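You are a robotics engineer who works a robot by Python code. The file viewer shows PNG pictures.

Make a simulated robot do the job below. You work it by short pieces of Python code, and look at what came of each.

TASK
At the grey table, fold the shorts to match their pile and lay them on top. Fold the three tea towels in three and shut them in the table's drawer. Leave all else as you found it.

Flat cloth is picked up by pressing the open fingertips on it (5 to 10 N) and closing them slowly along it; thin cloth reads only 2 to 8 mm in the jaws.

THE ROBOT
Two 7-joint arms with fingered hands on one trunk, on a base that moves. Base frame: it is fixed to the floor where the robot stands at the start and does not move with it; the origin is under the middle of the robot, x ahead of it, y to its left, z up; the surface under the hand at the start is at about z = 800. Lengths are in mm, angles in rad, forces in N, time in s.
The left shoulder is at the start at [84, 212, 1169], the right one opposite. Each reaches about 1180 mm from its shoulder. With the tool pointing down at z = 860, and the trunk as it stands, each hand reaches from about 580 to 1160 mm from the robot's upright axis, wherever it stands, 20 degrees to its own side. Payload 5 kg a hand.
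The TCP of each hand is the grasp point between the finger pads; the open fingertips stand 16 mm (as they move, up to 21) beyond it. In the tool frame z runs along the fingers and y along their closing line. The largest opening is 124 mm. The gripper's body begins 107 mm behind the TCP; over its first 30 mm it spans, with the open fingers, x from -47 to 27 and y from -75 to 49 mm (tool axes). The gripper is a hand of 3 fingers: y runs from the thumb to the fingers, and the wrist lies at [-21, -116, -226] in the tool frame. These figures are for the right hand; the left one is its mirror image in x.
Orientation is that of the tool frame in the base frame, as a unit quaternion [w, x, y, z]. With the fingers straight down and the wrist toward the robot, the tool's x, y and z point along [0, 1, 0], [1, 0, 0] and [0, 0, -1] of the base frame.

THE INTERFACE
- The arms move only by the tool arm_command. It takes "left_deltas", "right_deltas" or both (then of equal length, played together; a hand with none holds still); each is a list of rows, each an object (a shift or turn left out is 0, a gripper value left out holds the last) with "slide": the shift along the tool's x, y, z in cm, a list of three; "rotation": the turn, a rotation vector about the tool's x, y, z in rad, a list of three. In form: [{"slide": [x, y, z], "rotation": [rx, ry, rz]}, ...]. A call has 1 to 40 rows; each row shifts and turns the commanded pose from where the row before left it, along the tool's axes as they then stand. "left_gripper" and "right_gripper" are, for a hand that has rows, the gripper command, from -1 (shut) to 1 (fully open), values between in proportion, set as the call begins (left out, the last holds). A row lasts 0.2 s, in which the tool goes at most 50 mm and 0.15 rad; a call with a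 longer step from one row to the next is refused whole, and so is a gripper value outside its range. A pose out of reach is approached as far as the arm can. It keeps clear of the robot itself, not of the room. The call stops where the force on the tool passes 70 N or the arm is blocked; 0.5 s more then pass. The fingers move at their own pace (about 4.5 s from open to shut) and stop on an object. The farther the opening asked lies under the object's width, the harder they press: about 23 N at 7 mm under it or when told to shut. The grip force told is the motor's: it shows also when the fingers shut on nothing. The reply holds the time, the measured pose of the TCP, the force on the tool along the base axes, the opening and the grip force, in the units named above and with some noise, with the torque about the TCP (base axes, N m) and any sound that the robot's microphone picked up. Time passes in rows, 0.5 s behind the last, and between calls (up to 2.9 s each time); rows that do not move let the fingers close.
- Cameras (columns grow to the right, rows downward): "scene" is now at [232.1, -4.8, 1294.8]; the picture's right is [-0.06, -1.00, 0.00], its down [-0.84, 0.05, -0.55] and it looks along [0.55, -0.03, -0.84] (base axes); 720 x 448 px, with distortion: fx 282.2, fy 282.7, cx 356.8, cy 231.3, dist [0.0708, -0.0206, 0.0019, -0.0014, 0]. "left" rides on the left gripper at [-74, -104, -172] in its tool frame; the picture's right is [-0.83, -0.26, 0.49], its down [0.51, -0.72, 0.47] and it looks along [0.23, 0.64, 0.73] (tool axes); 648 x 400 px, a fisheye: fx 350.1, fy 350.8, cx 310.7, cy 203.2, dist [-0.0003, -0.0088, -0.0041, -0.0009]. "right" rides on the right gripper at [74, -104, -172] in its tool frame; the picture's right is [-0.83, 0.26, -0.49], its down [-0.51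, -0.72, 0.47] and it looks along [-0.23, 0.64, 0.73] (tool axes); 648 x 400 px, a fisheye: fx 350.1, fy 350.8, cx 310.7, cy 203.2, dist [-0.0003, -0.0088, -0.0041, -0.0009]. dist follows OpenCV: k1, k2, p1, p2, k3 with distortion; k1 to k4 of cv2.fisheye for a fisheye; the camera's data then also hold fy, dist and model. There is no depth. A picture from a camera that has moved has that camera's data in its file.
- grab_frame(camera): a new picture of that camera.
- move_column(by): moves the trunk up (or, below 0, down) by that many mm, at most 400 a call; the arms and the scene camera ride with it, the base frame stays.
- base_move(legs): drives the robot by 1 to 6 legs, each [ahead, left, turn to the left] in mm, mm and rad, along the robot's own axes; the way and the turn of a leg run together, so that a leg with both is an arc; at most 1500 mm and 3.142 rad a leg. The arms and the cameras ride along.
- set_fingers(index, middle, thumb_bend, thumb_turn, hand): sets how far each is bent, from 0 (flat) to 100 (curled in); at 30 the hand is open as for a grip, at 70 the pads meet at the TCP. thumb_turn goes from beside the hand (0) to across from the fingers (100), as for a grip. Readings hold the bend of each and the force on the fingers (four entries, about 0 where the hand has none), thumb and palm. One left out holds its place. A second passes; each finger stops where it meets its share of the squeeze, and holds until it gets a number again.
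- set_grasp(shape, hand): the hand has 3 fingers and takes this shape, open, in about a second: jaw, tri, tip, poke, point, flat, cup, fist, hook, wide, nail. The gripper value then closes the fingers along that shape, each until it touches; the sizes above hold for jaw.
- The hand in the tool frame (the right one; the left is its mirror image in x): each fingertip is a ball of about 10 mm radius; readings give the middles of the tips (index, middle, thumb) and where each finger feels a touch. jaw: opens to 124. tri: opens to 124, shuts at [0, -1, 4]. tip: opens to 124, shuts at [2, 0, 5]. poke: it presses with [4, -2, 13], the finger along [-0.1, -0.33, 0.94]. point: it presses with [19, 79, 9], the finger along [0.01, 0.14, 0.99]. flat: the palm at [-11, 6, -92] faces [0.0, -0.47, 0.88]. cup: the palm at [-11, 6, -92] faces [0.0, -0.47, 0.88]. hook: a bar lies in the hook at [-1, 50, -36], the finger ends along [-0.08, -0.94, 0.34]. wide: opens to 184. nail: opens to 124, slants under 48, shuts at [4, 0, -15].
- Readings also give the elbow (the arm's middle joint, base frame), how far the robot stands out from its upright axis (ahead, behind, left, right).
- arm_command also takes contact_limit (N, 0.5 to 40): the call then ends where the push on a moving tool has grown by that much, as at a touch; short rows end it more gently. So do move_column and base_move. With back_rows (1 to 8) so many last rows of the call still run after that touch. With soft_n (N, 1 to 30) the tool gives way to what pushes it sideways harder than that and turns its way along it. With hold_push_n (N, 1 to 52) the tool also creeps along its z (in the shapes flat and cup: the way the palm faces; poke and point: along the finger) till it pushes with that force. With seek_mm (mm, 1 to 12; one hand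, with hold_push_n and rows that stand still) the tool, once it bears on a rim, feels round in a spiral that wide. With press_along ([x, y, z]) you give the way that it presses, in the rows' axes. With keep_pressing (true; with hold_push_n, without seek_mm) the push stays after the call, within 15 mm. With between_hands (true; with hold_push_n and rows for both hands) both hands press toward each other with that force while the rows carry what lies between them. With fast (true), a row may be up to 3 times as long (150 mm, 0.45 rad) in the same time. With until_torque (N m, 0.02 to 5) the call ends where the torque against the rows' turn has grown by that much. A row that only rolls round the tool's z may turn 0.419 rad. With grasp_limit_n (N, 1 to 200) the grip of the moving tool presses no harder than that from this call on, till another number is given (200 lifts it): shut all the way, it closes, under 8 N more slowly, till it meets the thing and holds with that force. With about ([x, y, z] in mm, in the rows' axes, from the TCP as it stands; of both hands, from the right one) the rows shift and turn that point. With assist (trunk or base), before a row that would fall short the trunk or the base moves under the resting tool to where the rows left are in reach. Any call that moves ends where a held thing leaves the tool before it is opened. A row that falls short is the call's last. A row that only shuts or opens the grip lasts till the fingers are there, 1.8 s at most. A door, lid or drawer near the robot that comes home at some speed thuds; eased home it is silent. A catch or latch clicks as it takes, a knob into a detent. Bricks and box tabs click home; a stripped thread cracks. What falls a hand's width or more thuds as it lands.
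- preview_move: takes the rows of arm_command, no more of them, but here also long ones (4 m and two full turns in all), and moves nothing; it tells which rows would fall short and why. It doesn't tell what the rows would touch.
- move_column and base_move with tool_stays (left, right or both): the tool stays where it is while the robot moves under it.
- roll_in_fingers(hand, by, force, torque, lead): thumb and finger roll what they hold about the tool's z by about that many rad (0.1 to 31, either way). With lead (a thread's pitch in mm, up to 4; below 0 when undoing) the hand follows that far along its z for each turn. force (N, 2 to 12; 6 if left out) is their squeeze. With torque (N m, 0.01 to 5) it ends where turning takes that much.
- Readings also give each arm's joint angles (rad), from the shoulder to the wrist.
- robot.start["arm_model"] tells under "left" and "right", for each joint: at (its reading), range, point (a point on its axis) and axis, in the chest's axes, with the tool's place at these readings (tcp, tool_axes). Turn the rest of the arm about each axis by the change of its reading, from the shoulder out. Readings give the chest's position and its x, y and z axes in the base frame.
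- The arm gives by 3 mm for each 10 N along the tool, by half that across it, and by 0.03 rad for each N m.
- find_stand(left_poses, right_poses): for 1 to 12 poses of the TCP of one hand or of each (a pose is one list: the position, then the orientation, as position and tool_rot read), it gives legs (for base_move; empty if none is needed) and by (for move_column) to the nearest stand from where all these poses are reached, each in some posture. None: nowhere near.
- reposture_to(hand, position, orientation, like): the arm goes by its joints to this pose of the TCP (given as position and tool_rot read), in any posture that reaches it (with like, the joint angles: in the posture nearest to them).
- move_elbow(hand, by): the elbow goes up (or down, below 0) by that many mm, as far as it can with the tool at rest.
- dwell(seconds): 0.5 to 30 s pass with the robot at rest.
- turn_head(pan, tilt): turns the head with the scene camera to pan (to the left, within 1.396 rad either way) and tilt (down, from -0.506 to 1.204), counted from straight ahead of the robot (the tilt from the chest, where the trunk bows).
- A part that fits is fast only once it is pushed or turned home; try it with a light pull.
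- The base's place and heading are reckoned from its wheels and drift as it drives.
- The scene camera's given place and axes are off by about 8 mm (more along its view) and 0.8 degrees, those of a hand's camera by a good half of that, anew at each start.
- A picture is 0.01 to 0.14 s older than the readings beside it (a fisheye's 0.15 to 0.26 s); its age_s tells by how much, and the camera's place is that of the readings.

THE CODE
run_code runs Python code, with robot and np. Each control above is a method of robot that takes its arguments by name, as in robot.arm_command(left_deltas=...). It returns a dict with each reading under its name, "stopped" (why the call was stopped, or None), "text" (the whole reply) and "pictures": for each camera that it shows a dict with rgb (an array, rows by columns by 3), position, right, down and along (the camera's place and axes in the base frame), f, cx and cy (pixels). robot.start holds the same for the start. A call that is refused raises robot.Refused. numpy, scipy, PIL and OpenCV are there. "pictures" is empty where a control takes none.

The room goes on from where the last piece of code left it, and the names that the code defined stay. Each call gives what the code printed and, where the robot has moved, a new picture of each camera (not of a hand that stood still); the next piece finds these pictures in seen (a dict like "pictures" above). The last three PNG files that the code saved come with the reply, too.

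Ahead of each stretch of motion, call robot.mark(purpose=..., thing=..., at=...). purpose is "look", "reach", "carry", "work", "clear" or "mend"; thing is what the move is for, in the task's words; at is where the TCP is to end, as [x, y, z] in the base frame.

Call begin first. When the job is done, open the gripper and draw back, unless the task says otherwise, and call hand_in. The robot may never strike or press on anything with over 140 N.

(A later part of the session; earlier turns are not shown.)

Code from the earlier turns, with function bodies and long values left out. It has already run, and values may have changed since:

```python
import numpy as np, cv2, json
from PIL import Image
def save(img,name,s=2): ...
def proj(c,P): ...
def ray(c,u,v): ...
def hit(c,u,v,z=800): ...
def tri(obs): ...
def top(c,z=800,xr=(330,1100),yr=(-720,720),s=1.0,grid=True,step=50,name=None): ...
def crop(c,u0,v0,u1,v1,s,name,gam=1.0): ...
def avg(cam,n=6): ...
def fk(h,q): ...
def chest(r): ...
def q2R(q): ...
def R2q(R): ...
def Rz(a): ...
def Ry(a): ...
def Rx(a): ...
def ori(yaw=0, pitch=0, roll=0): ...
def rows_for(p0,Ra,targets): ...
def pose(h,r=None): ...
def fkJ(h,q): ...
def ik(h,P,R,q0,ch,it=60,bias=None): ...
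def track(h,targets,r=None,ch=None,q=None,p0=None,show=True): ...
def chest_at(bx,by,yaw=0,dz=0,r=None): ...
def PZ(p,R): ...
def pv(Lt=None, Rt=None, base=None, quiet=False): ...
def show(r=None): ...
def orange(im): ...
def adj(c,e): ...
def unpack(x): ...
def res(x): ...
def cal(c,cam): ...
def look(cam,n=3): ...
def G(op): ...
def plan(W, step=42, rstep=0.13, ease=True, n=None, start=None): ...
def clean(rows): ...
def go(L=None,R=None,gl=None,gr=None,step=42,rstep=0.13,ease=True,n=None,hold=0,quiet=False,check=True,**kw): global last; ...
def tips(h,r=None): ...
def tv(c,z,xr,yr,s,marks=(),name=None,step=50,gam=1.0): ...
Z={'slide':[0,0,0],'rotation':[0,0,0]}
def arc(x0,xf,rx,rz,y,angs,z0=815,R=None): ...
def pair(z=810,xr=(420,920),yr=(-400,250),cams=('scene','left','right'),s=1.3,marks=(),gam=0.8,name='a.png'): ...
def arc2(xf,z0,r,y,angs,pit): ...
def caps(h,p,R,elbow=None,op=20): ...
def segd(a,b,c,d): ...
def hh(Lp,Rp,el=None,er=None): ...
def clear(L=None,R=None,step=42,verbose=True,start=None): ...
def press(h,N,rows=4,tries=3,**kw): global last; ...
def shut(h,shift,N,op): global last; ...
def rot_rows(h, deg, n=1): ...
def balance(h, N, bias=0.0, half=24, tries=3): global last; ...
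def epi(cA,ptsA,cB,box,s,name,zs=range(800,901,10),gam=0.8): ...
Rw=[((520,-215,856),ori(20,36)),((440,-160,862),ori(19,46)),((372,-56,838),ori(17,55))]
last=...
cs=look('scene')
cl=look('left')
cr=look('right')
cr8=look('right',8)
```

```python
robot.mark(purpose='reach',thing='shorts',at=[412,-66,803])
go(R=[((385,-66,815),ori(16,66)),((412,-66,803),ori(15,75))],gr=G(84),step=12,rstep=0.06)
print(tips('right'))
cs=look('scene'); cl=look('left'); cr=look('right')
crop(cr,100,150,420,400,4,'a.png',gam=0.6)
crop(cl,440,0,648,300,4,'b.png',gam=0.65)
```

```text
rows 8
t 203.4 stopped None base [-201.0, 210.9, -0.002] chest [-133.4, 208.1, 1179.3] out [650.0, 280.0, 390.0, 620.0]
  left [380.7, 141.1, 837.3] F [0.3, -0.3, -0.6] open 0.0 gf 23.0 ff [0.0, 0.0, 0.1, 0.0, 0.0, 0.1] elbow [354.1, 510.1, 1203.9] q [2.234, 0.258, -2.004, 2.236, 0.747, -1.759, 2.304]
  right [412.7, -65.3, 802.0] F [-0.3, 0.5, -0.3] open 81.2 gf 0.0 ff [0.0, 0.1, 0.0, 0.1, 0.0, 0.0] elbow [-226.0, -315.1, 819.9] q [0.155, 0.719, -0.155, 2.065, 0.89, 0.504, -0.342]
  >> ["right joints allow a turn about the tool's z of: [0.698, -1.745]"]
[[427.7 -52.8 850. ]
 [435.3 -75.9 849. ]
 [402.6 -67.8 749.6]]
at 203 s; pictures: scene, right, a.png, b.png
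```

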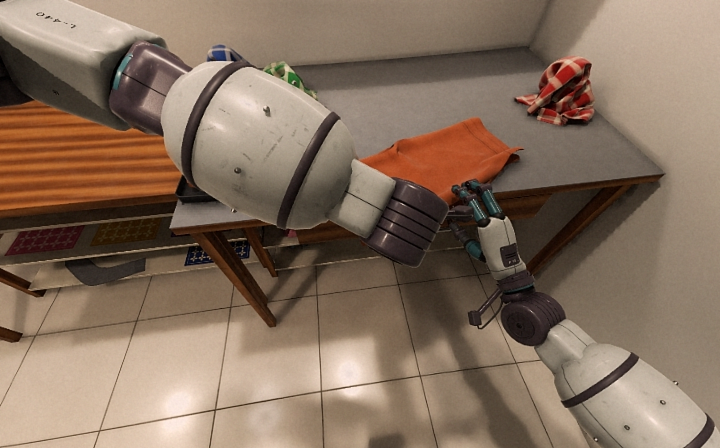

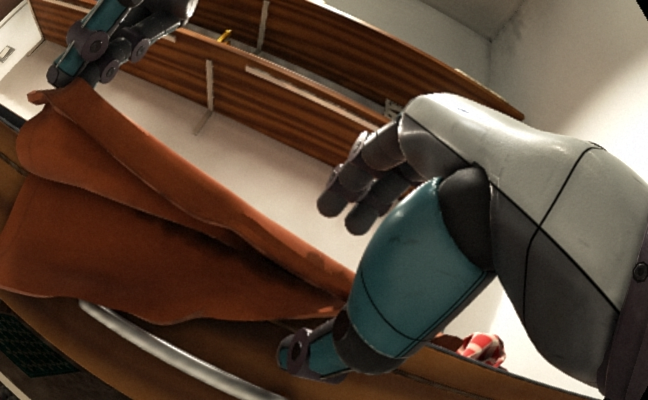

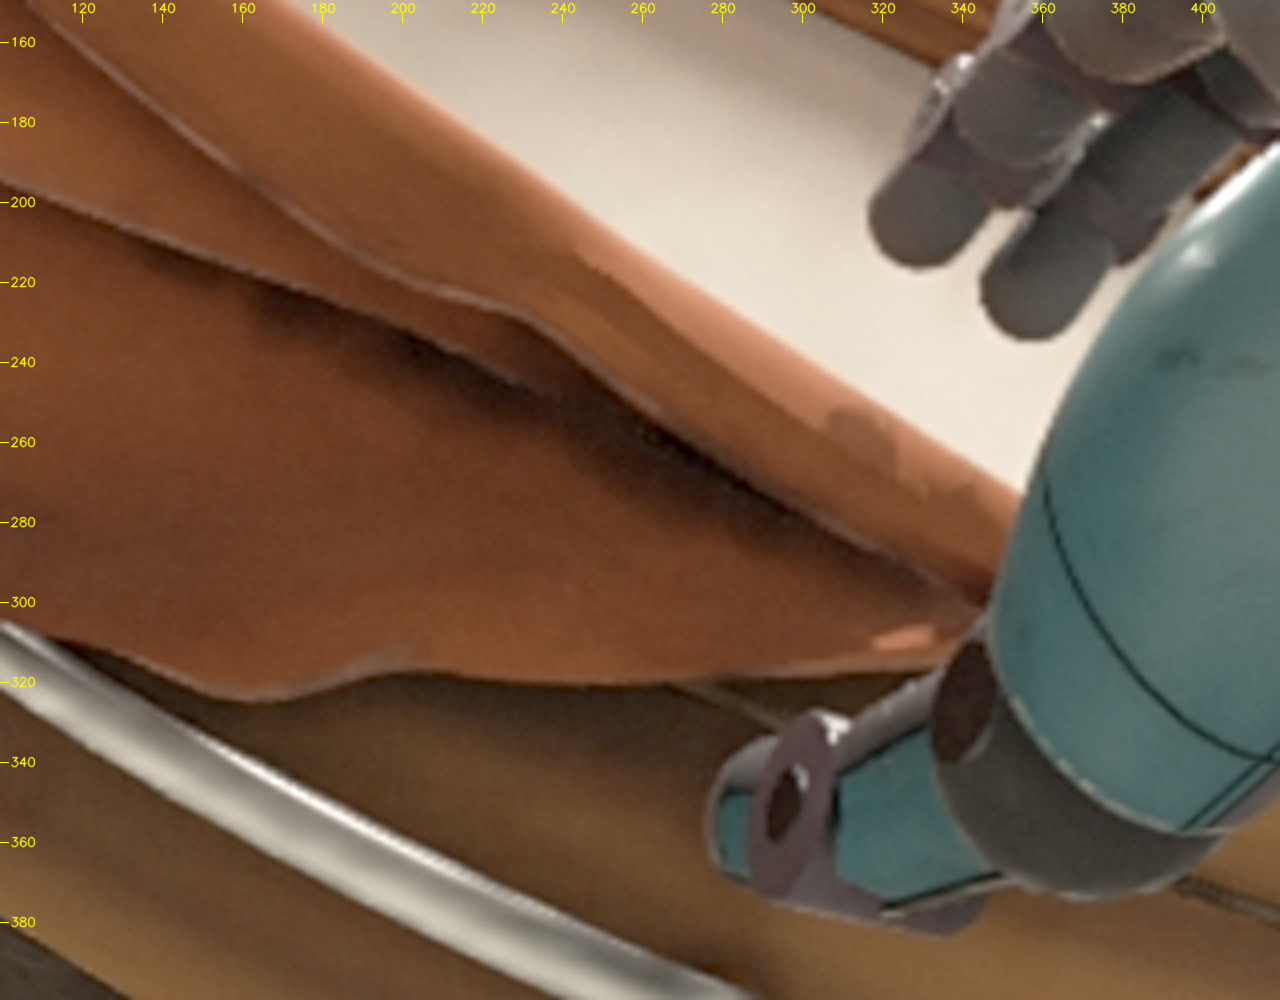

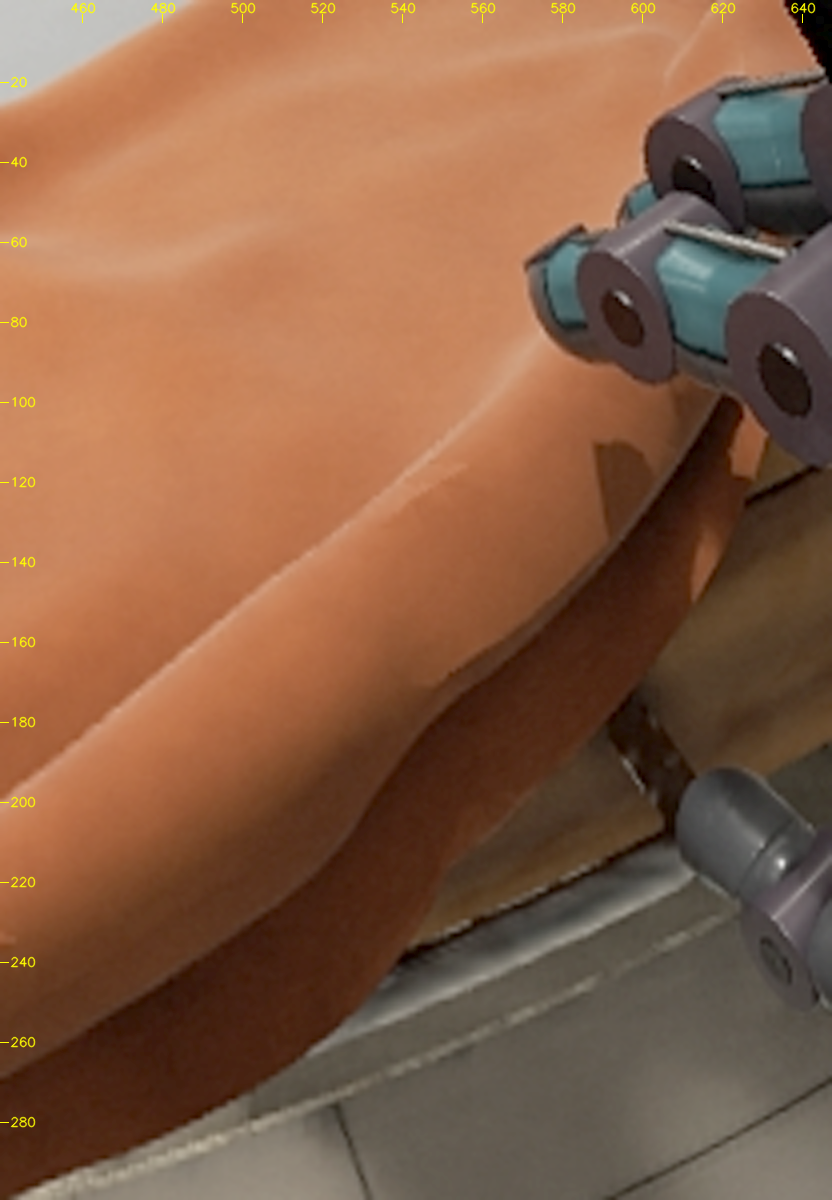

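```python
print('low notch',tri([(cl,553,213),(cr,199,316)]),'top notch',tri([(cl,546,177),(cr,228,228)]))
im=cv2.resize((255*(cr['rgb'][150:400,100:420]/255.)**0.6).astype(np.uint8),None,fx=4,fy=4,interpolation=cv2.INTER_CUBIC)
def dot(P,col,t=''):
    q=(proj(cr,np.array(P,float))-[99.5,149.5])*4; cv2.circle(im,(int(q[0]),int(q[1])),3,col,-1); cv2.putText(im,t,(int(q[0])+4,int(q[1])),0,0.4,col,1,cv2.LINE_AA)
for y in (-80,-60,-40,-20,0,20):
    dot((427,y,723),(0,255,0),str(y)); dot((458-0.04*(y+30),y,799),(0,255,255),str(y))
for (u,v) in [(575,195),(600,168),(615,147),(625,125)]:
    for z in range(750,801,10): dot(hit(cl,u,v,z),(255,0,255),str(z))
dot(tips('right')[2],(255,255,0),'thumb')
Image.fromarray(im).save('a.png')
for (u,v),z in [((575,195),757),((600,168),770),((615,147),780),((625,125),790)]: print(hit(cl,u,v,z))
```

```text
low notch (array([427. , -13.8, 749.6]), [4.2, 4.2]) top notch (array([415.5,  -6.4, 806.5]), [3.7, 3.7])
[431.  -39.5 757. ]
[435.1 -65.7 770. ]
[439.5 -83.5 780. ]
[446.4 -98.9 790. ]
at 203 s; pictures: a.png
```

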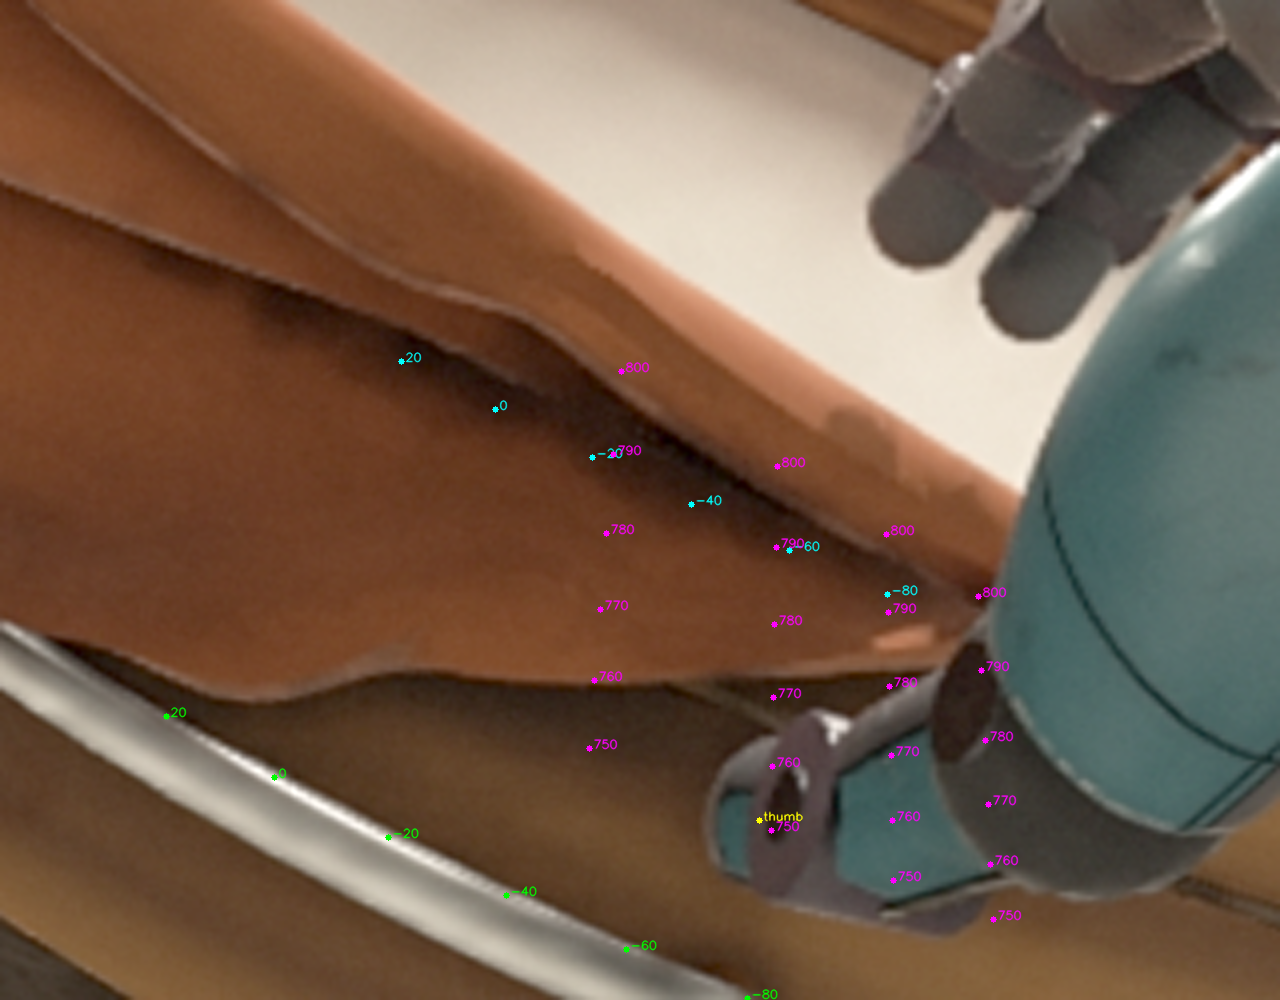

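```python
Rr=ori(15,75)
robot.mark(purpose='reach',thing='shorts',at=[429,-25,804])
go(R=[((453,-58,803),Rr)],n=6,contact_limit=5)
print(tips('right'))
if not last['stopped']:
    p0=pose('right')[0]
    T=[(p0+(np.array([446,-42,804])-p0)*(i+1)/7,Rr) for i in range(7)]+[(np.array([446,-42,804.])+np.array([-16,17,0])*(i+1)/8,Rr) for i in range(8)]
    last=robot.arm_command(right_deltas=clean(rows_for(*pose('right'),T))+[Z]*2,right_gripper=-1)
    show(); print(tips('right'))
cs=look('scene'); cl=look('left'); cr=look('right')
crop(cr,100,120,420,370,4,'a.png',gam=0.6)
crop(cl,400,0,648,300,4,'b.png',gam=0.65)
crop(cs,380,100,560,260,6,'c.png',gam=0.65)
```

```text
rows 6
t 205.5 stopped None base [-200.9, 211.0, -0.002] chest [-133.5, 208.2, 1179.3] out [690.0, 280.0, 390.0, 600.0]
  left [380.6, 141.2, 837.3] F [0.2, -0.4, -0.5] open 0.0 gf 23.3 ff [0.1, 0.0, 0.0, 0.0, 0.0, 0.0] elbow [354.1, 510.1, 1203.9] q [2.234, 0.258, -2.004, 2.236, 0.747, -1.759, 2.302]
  right [452.4, -58.7, 803.0] F [-0.4, 0.3, -0.1] open 81.2 gf 0.0 ff [0.0, 0.0, 0.0, 0.0, 0.1, 0.0] elbow [-193.8, -297.9, 797.9] q [0.258, 0.677, -0.182, 2.014, 0.892, 0.447, -0.351]
  >> ["right joints allow a turn about the tool's z of: [0.698, -1.745]"]
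[[467.5 -46.3 850.9]
 [474.9 -69.5 849.9]
 [442.2 -61.1 750.6]]
t 209.3 stopped None base [-201.0, 211.0, -0.002] chest [-133.6, 208.2, 1179.3] out [660.0, 280.0, 390.0, 580.0]
  left [380.4, 141.2, 837.5] F [0.3, -0.4, -0.6] open 0.0 gf 23.2 ff [0.1, 0.0, 0.1, 0.1, 0.0, 0.0] elbow [354.1, 510.1, 1203.9] q [2.234, 0.258, -2.004, 2.236, 0.745, -1.759, 2.302]
  right [430.1, -25.0, 804.3] F [0.1, 0.3, 1.8] open 0.0 gf 23.3 ff [0.0, 0.0, 0.1, 0.0, 0.0, 0.1] elbow [-212.1, -277.9, 786.9] q [0.223, 0.625, -0.192, 2.068, 0.871, 0.424, -0.401]
  >> ["right joints allow a turn about the tool's z of: [0.698, -1.745]"]
[[434.4 -16.5 807.6]
 [441.  -38.9 806.9]
 [431.2 -26.1 788.7]]
at 210 s; pictures: scene, right, a.png, b.png, c.png
```

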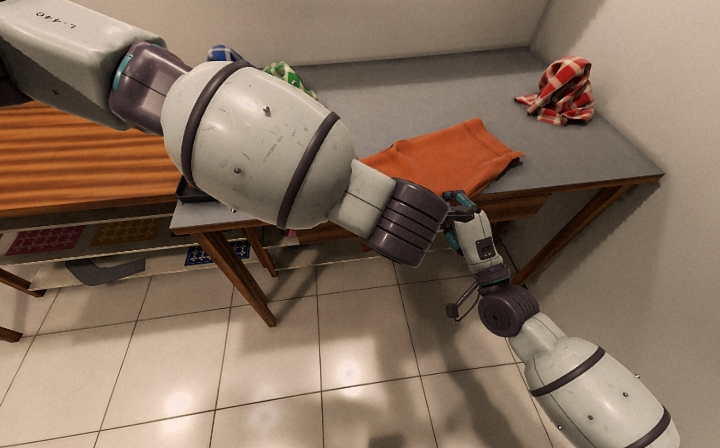

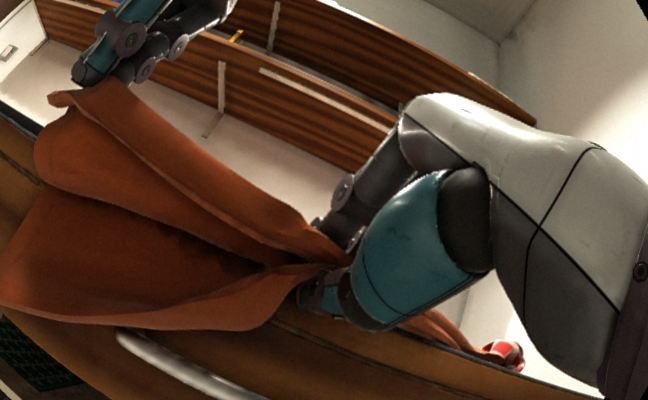

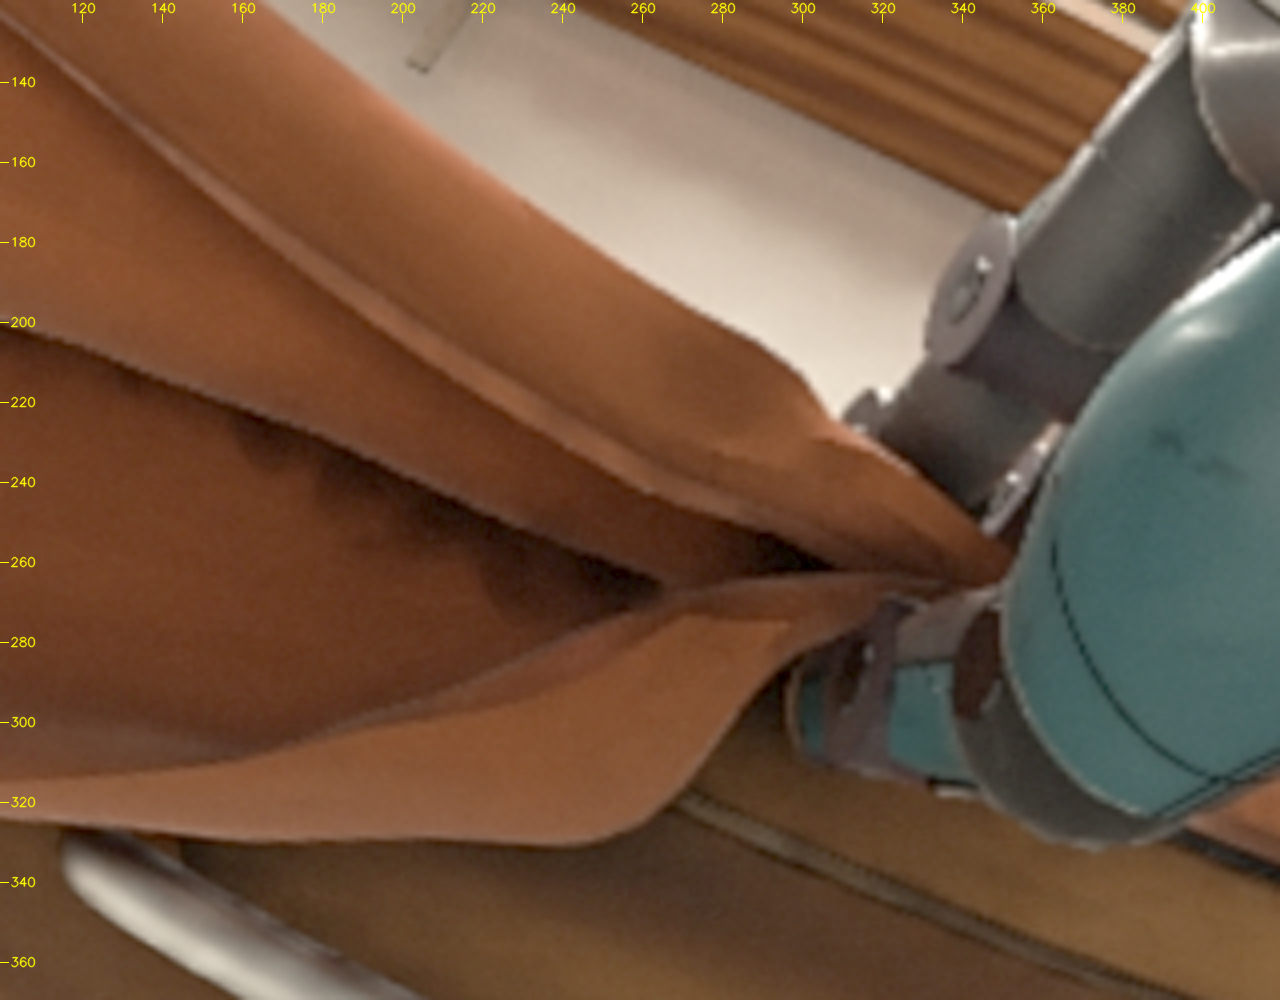

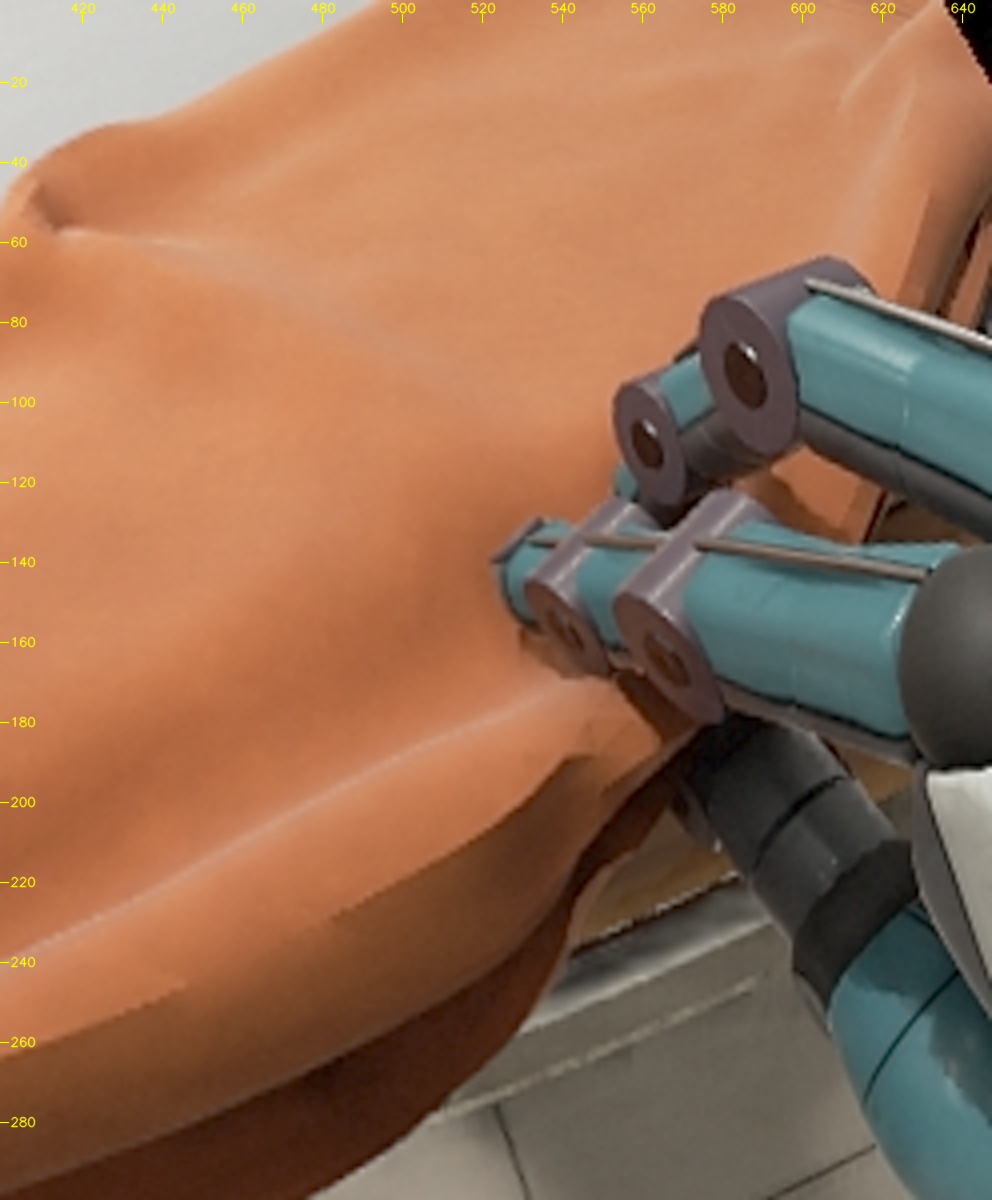

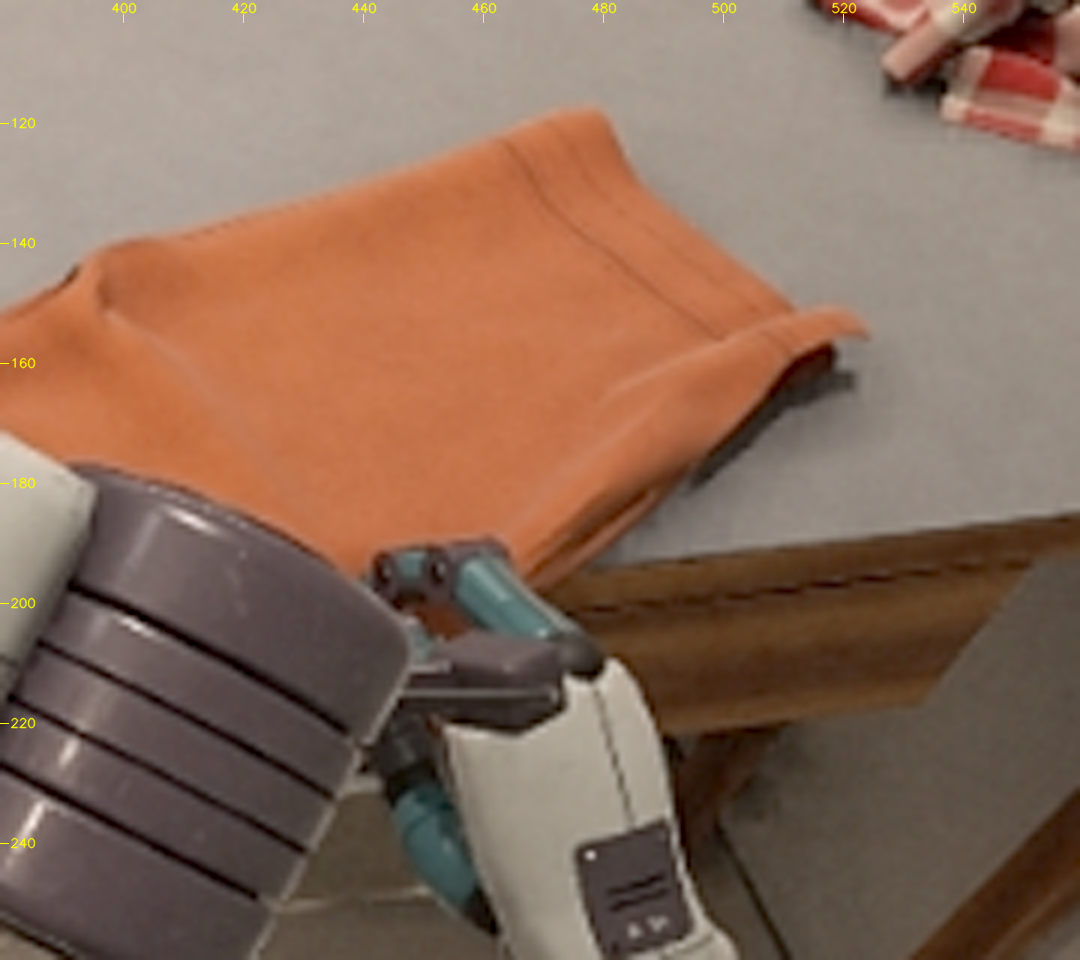

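```python
Lw=[((392,150,895),ori(2,8)),((520,95,930),ori(-38,3)),((622,16,890),ori(-72,0))]
clear(Lw,None); pv(Lw,None)
robot.mark(purpose='clear',thing='shorts',at=[392,150,895])
last=robot.arm_command(left_deltas=clean(rows_for(*pose('left'),[((382,141,832),ori(14,12)),((384,142,828),ori(14,12))]))+[Z]*2,left_gripper=G(52))
robot.mark(purpose='reach',thing='shorts',at=[622,16,890])
go(L=Lw,step=40)
cs=look('scene'); cl=look('left'); cr=look('right')
crop(cl,0,0,648,400,2,'a.png',gam=0.7)
V=pair(z=820,xr=(400,800),yr=(-300,250),name='b.png',cams=('scene','left'),s=1.6,marks=tips('left'))
```

```text
hand-hand min (131, 'fingers/fingers') at row 7 of 14 end (156, 'fingers/fingers')
None every row is in reach
rows 14
t 214.7 stopped None base [-201.0, 210.9, -0.002] chest [-133.7, 208.3, 1179.5] out [880.0, 280.0, 370.0, 580.0]
  left [621.6, 15.7, 889.6] F [-0.3, -0.1, 0.1] open 49.2 gf 0.0 ff [0.0, 0.0, 0.0, 0.0, 0.1, 0.0] elbow [358.0, 491.1, 1190.2] q [2.189, 0.223, -1.789, 1.286, 1.868, -0.768, -0.3]
  right [429.8, -25.0, 804.2] F [-0.4, 0.1, 0.8] open 0.0 gf 23.4 ff [0.0, 0.1, 0.0, 0.0, 0.0, 0.0] elbow [-210.9, -280.9, 788.9] q [0.223, 0.634, -0.199, 2.068, 0.888, 0.431, -0.415]
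  >> ["left joints allow a turn about the tool's z of: [1.222, -2.967]"]
at 215 s; pictures: scene, left, a.png, b.png
```

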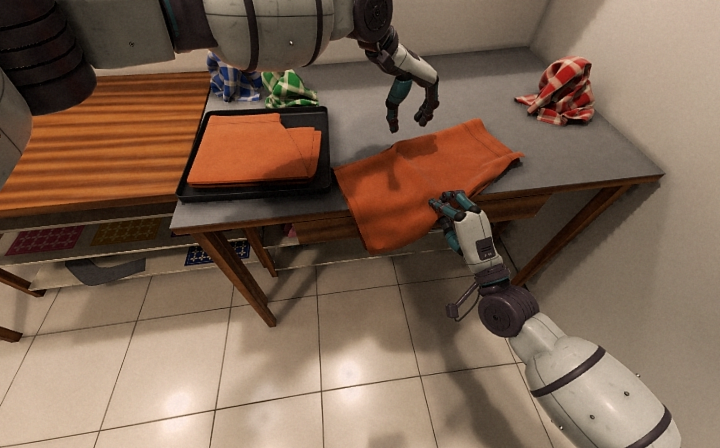

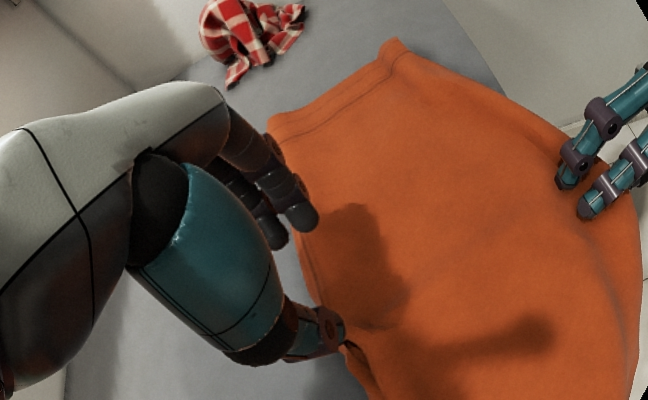

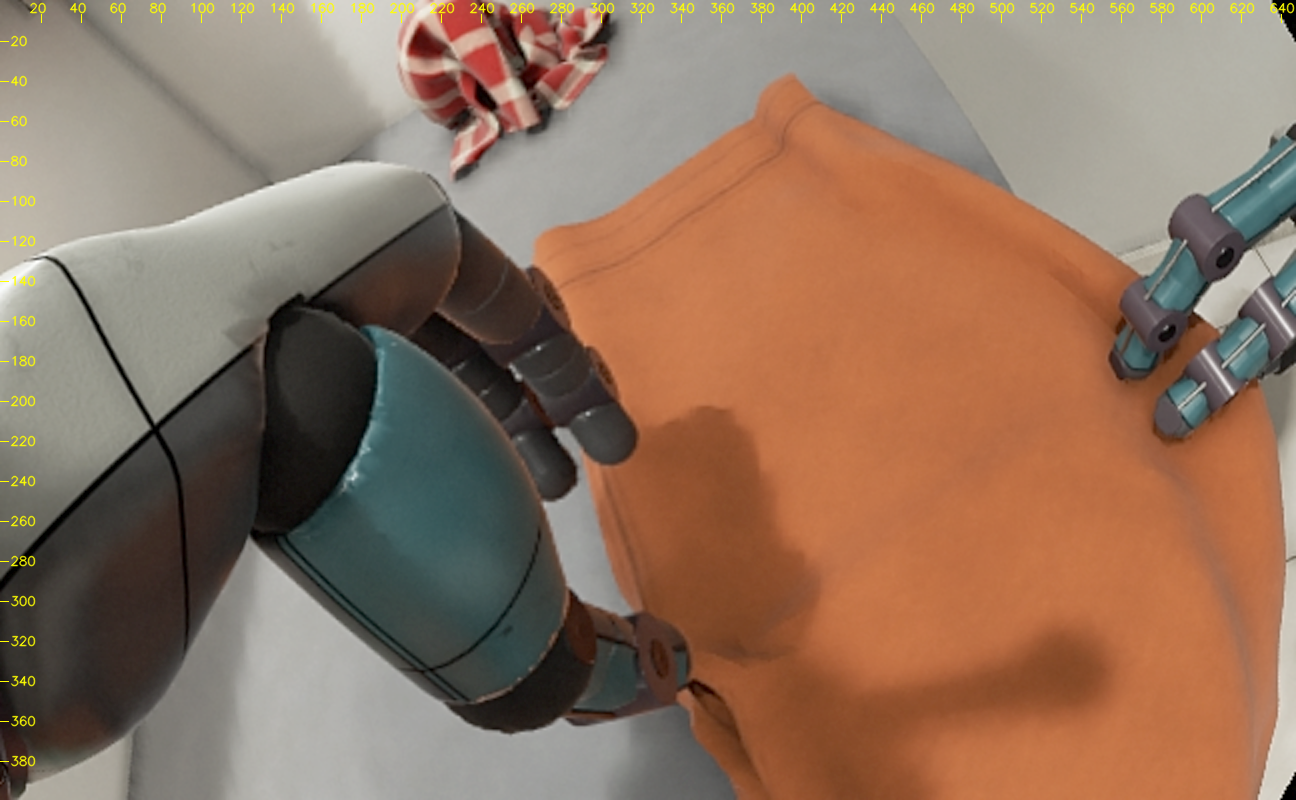

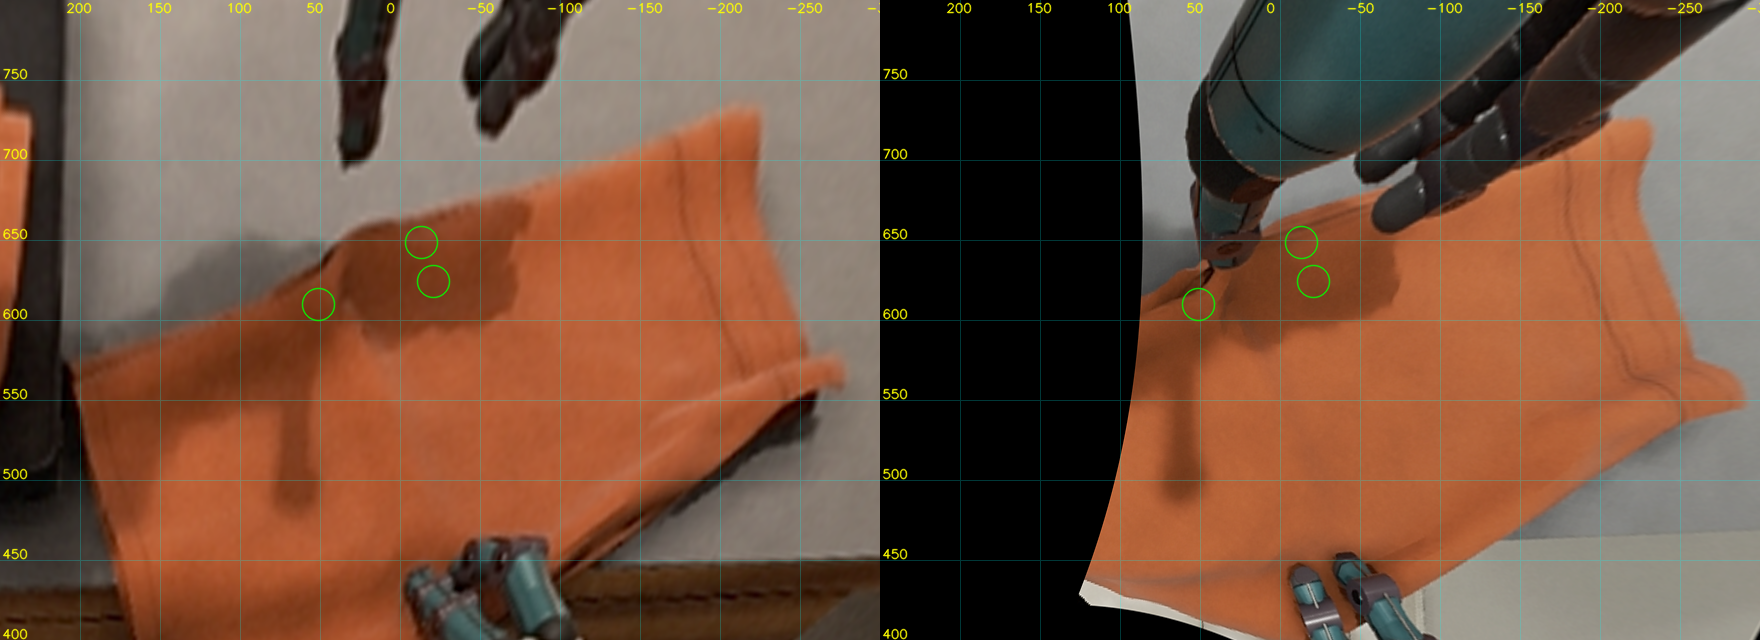

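```python
crop(cl,270,220,430,400,6,'a.png',gam=0.6)
crop(cs,370,120,440,180,14,'b.png',gam=0.6)
print(tri([(cl,345,341),(cs,393,145)]))
print('waist',tri([(cl,268,117),(cs,478,118)]),'corner',tri([(cl,395,37),(cs,524,155)]))
epi(cs,[(400,140),(410,138),(430,133),(393,145)],cl,(260,180,400,380),5,'c.png',zs=range(800,861,10))
```

```text
(array([626.3,  44.9, 833.1]), [0.0, 0.0])
waist (array([ 709.4, -207.1,  837. ]), [1.5, 1.5]) corner (array([ 545.3, -262.7,  835.9]), [0.5, 0.5])
at 215 s; pictures: a.png, b.png, c.png
```

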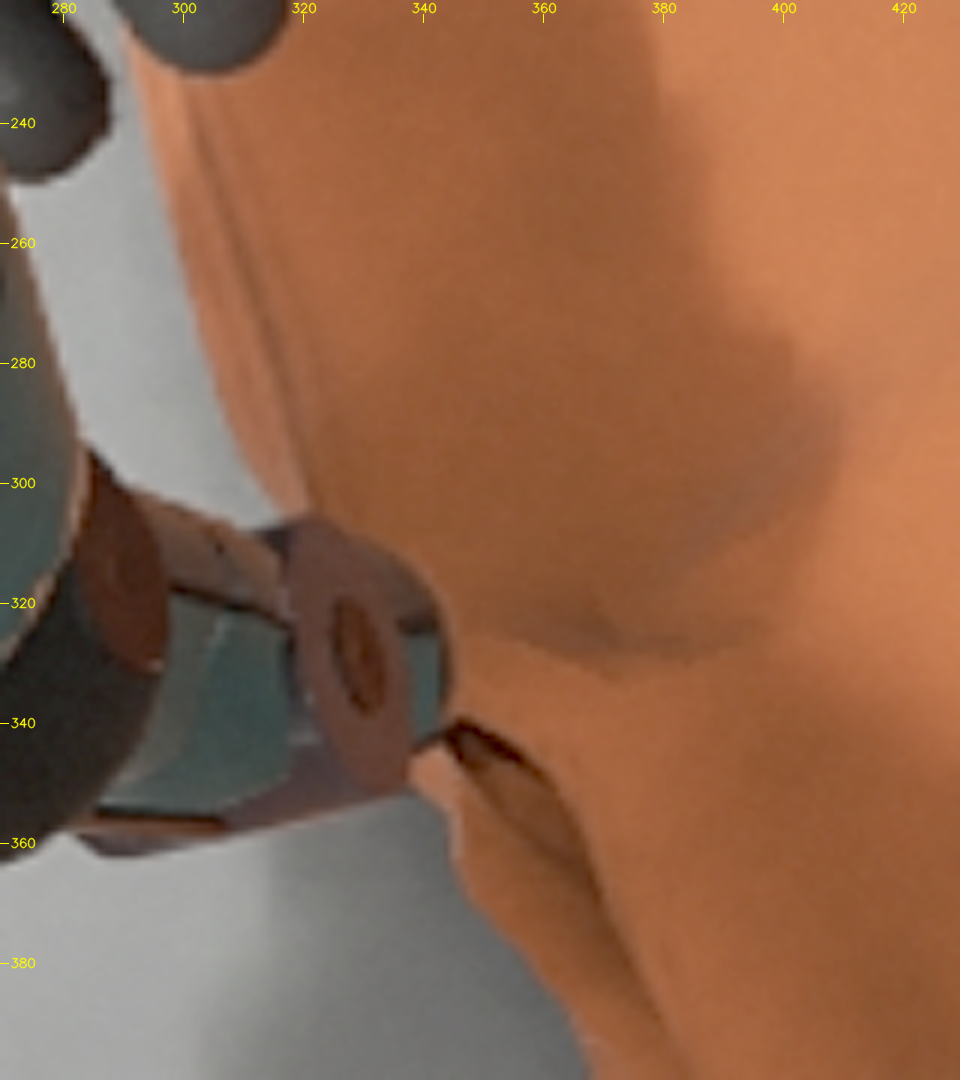

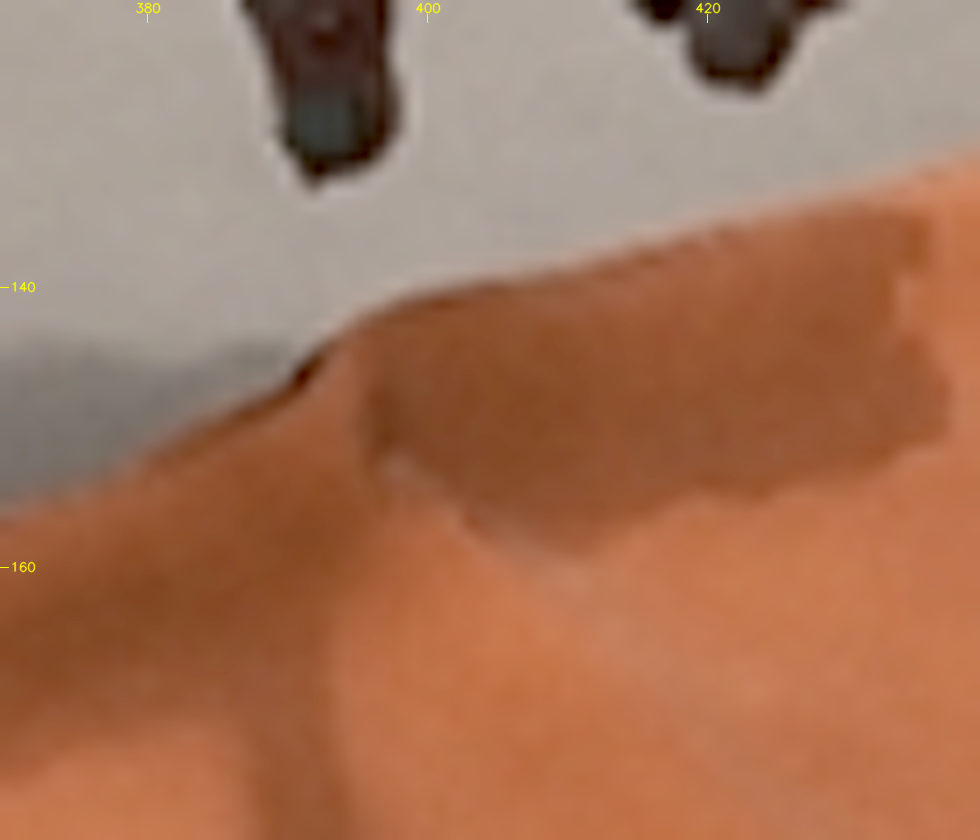

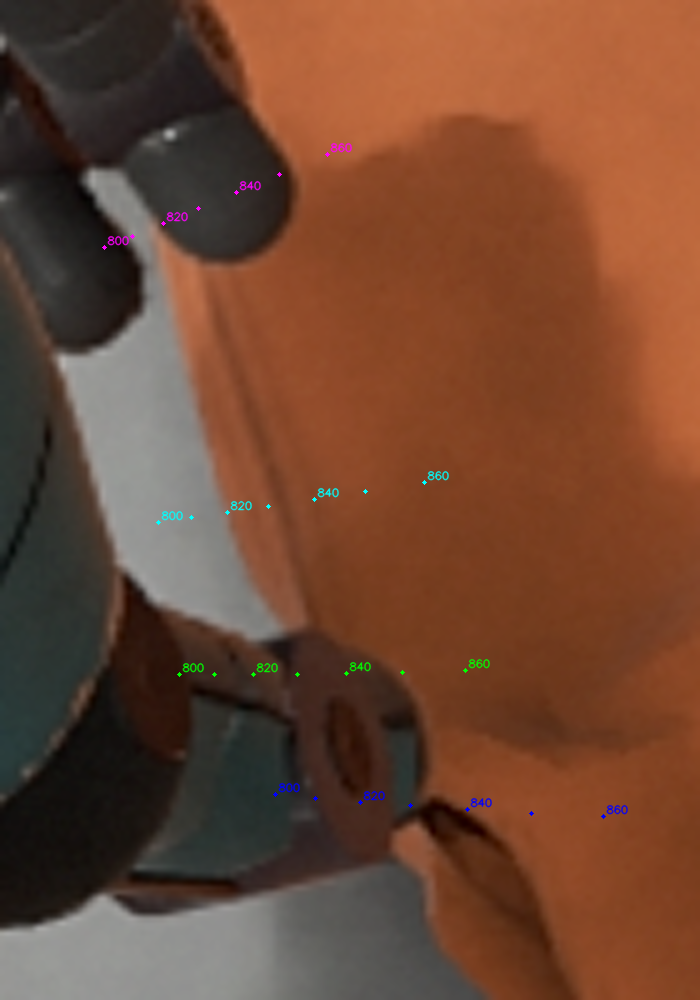

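```python
robot.mark(purpose='reach',thing='shorts',at=[620,17,818])
go(L=[((620,17,824),ori(-73,0))],gl=G(40),step=20,quiet=True)
print(last['left_position'],last['left_contact_force'])
balance('left',5.5,half=30)
cl=look('left'); cs=look('scene')
crop(cl,220,150,470,400,4,'a.png',gam=0.6)
crop(cs,360,110,460,190,10,'b.png',gam=0.6)
```

```text
[620.5, 16.4, 824.4] [-0.3, -0.2, 0.5]
press left F [-0.5, -0.2, 6.1] T [-0.1, -0.02, 0.02] ff [0.1, 0.0, 0.1, 0.0, 0.1, 0.0] z 816.4
  load share 0.55 F 6.1
  load share -0.34 F 5.4
[[619.8 -13.3 812.2]
 [643.7  -6.8 812.6]
 [610.8  45.5 812.4]]
at 220 s; pictures: scene, left, a.png, b.png
```

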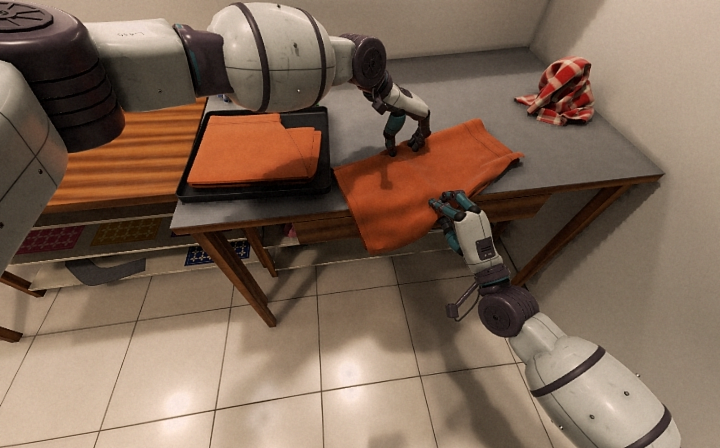

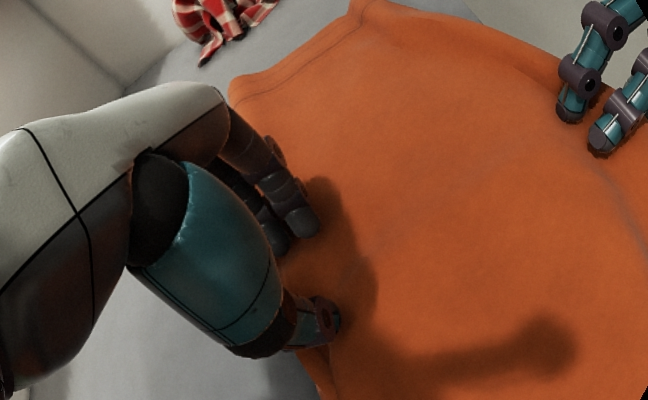

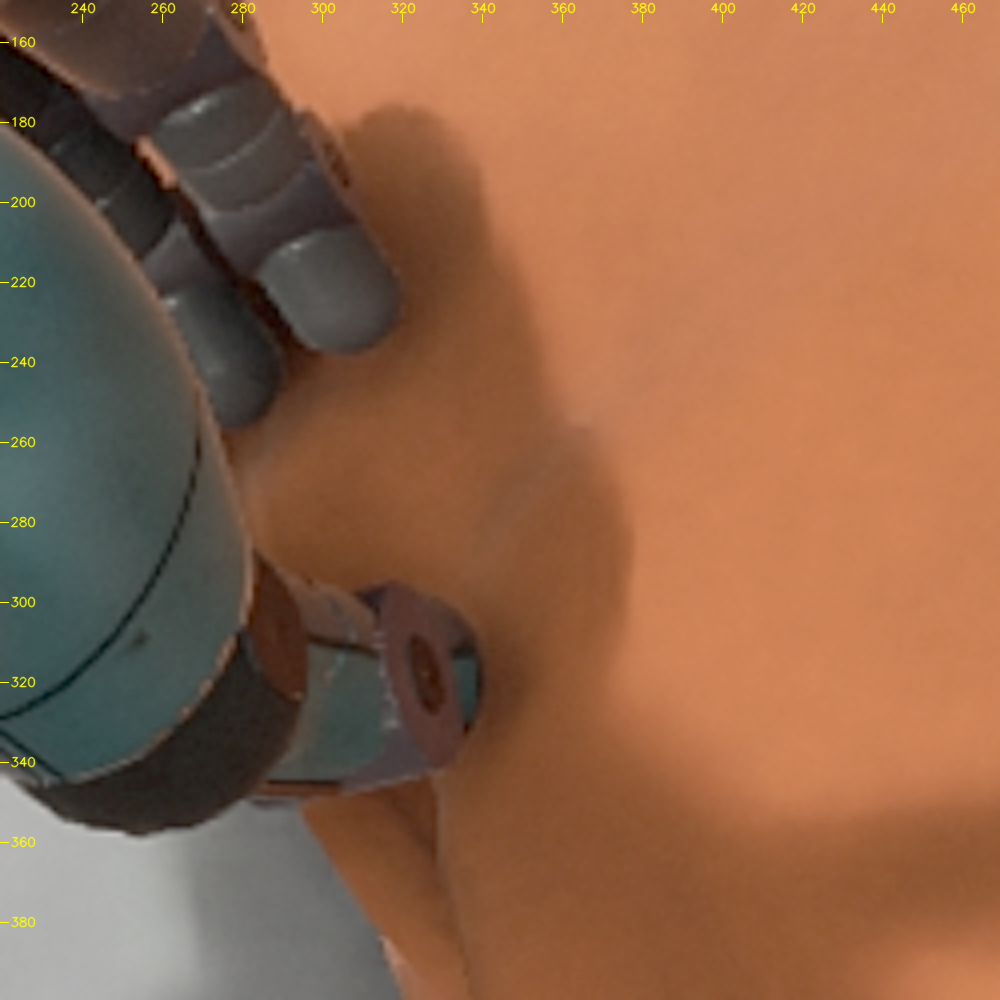

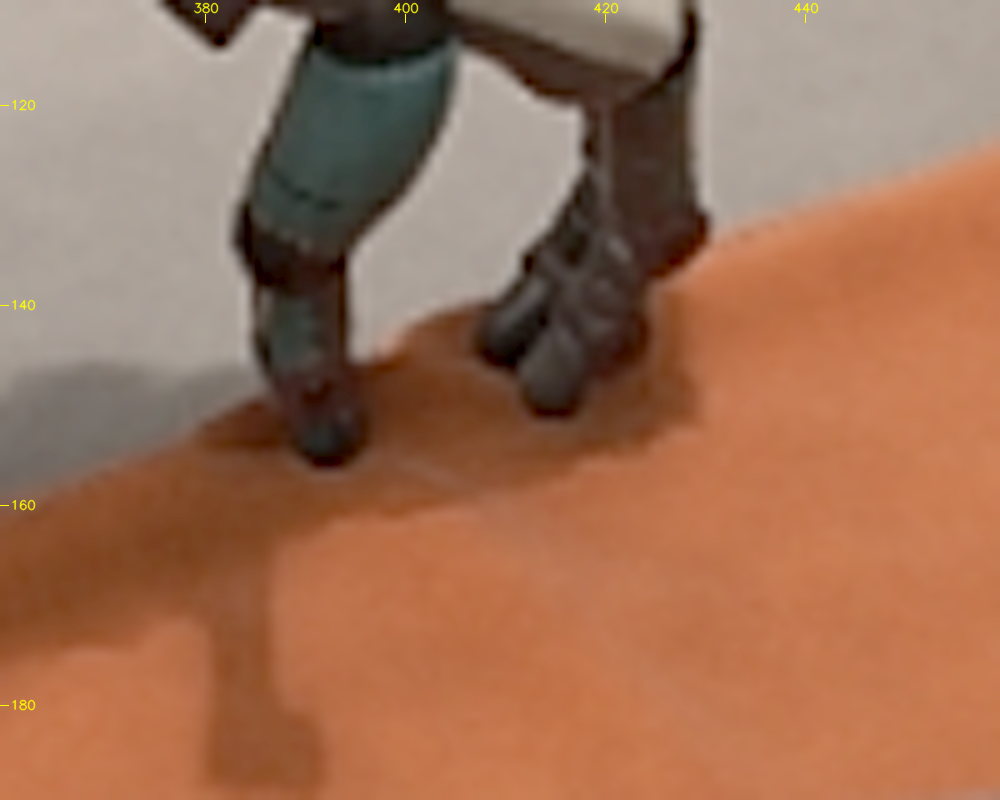

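```python
shut('left',0,5.5,40)
robot.mark(purpose='work',thing='shorts',at=[632,20,905])
Lw=[((624,18,850),ori(-73,0)),((632,20,905),ori(-73,0))]
Rw=[((429,-25,840),ori(15,70)),((428,-25,900),ori(15,60))]
clear(Lw,Rw)
go(L=Lw,R=Rw,step=20)
cs=look('scene'); cl=look('left'); cr=look('right')
crop(cs,320,80,560,280,4,'a.png',gam=0.7)
crop(cr,0,0,648,400,2,'b.png',gam=0.65)
crop(cl,0,0,648,400,2,'c.png',gam=0.65)
```

```text
shut left [619.9, 16.3, 816.4] open 4.8 gf 23.0 F [-0.6, -1.9, 5.4]
hand-hand min (144, 'prox/fingers') at row 1 of 4 end (151, 'prox/fingers')
rows 7
t 225.9 stopped None base [-200.9, 210.9, -0.002] chest [-132.9, 208.0, 1178.8] out [890.0, 280.0, 370.0, 420.0]
  left [631.2, 18.8, 901.1] F [-7.0, -1.9, -1.2] open 3.5 gf 23.6 ff [0.0, 0.0, 0.0, 0.1, 0.1, 0.0] elbow [358.0, 487.2, 1188.0] q [2.183, 0.215, -1.756, 1.243, 1.897, -0.817, -0.358]
  right [430.4, -24.4, 898.3] F [6.8, 1.9, -1.0] open 0.0 gf 22.8 ff [0.1, 0.1, 0.0, 0.0, 0.0, 0.1] elbow [-203.0, -111.9, 708.9] q [0.295, 0.215, 0.185, 2.367, 0.815, -0.476, -0.443]
  >> ["left joints allow a turn about the tool's z of: [1.047, -2.967]", "right joints allow a turn about the tool's z of: [0.175, -0.873]"]
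at 226 s; pictures: scene, right, left, a.png, b.png, c.png
```

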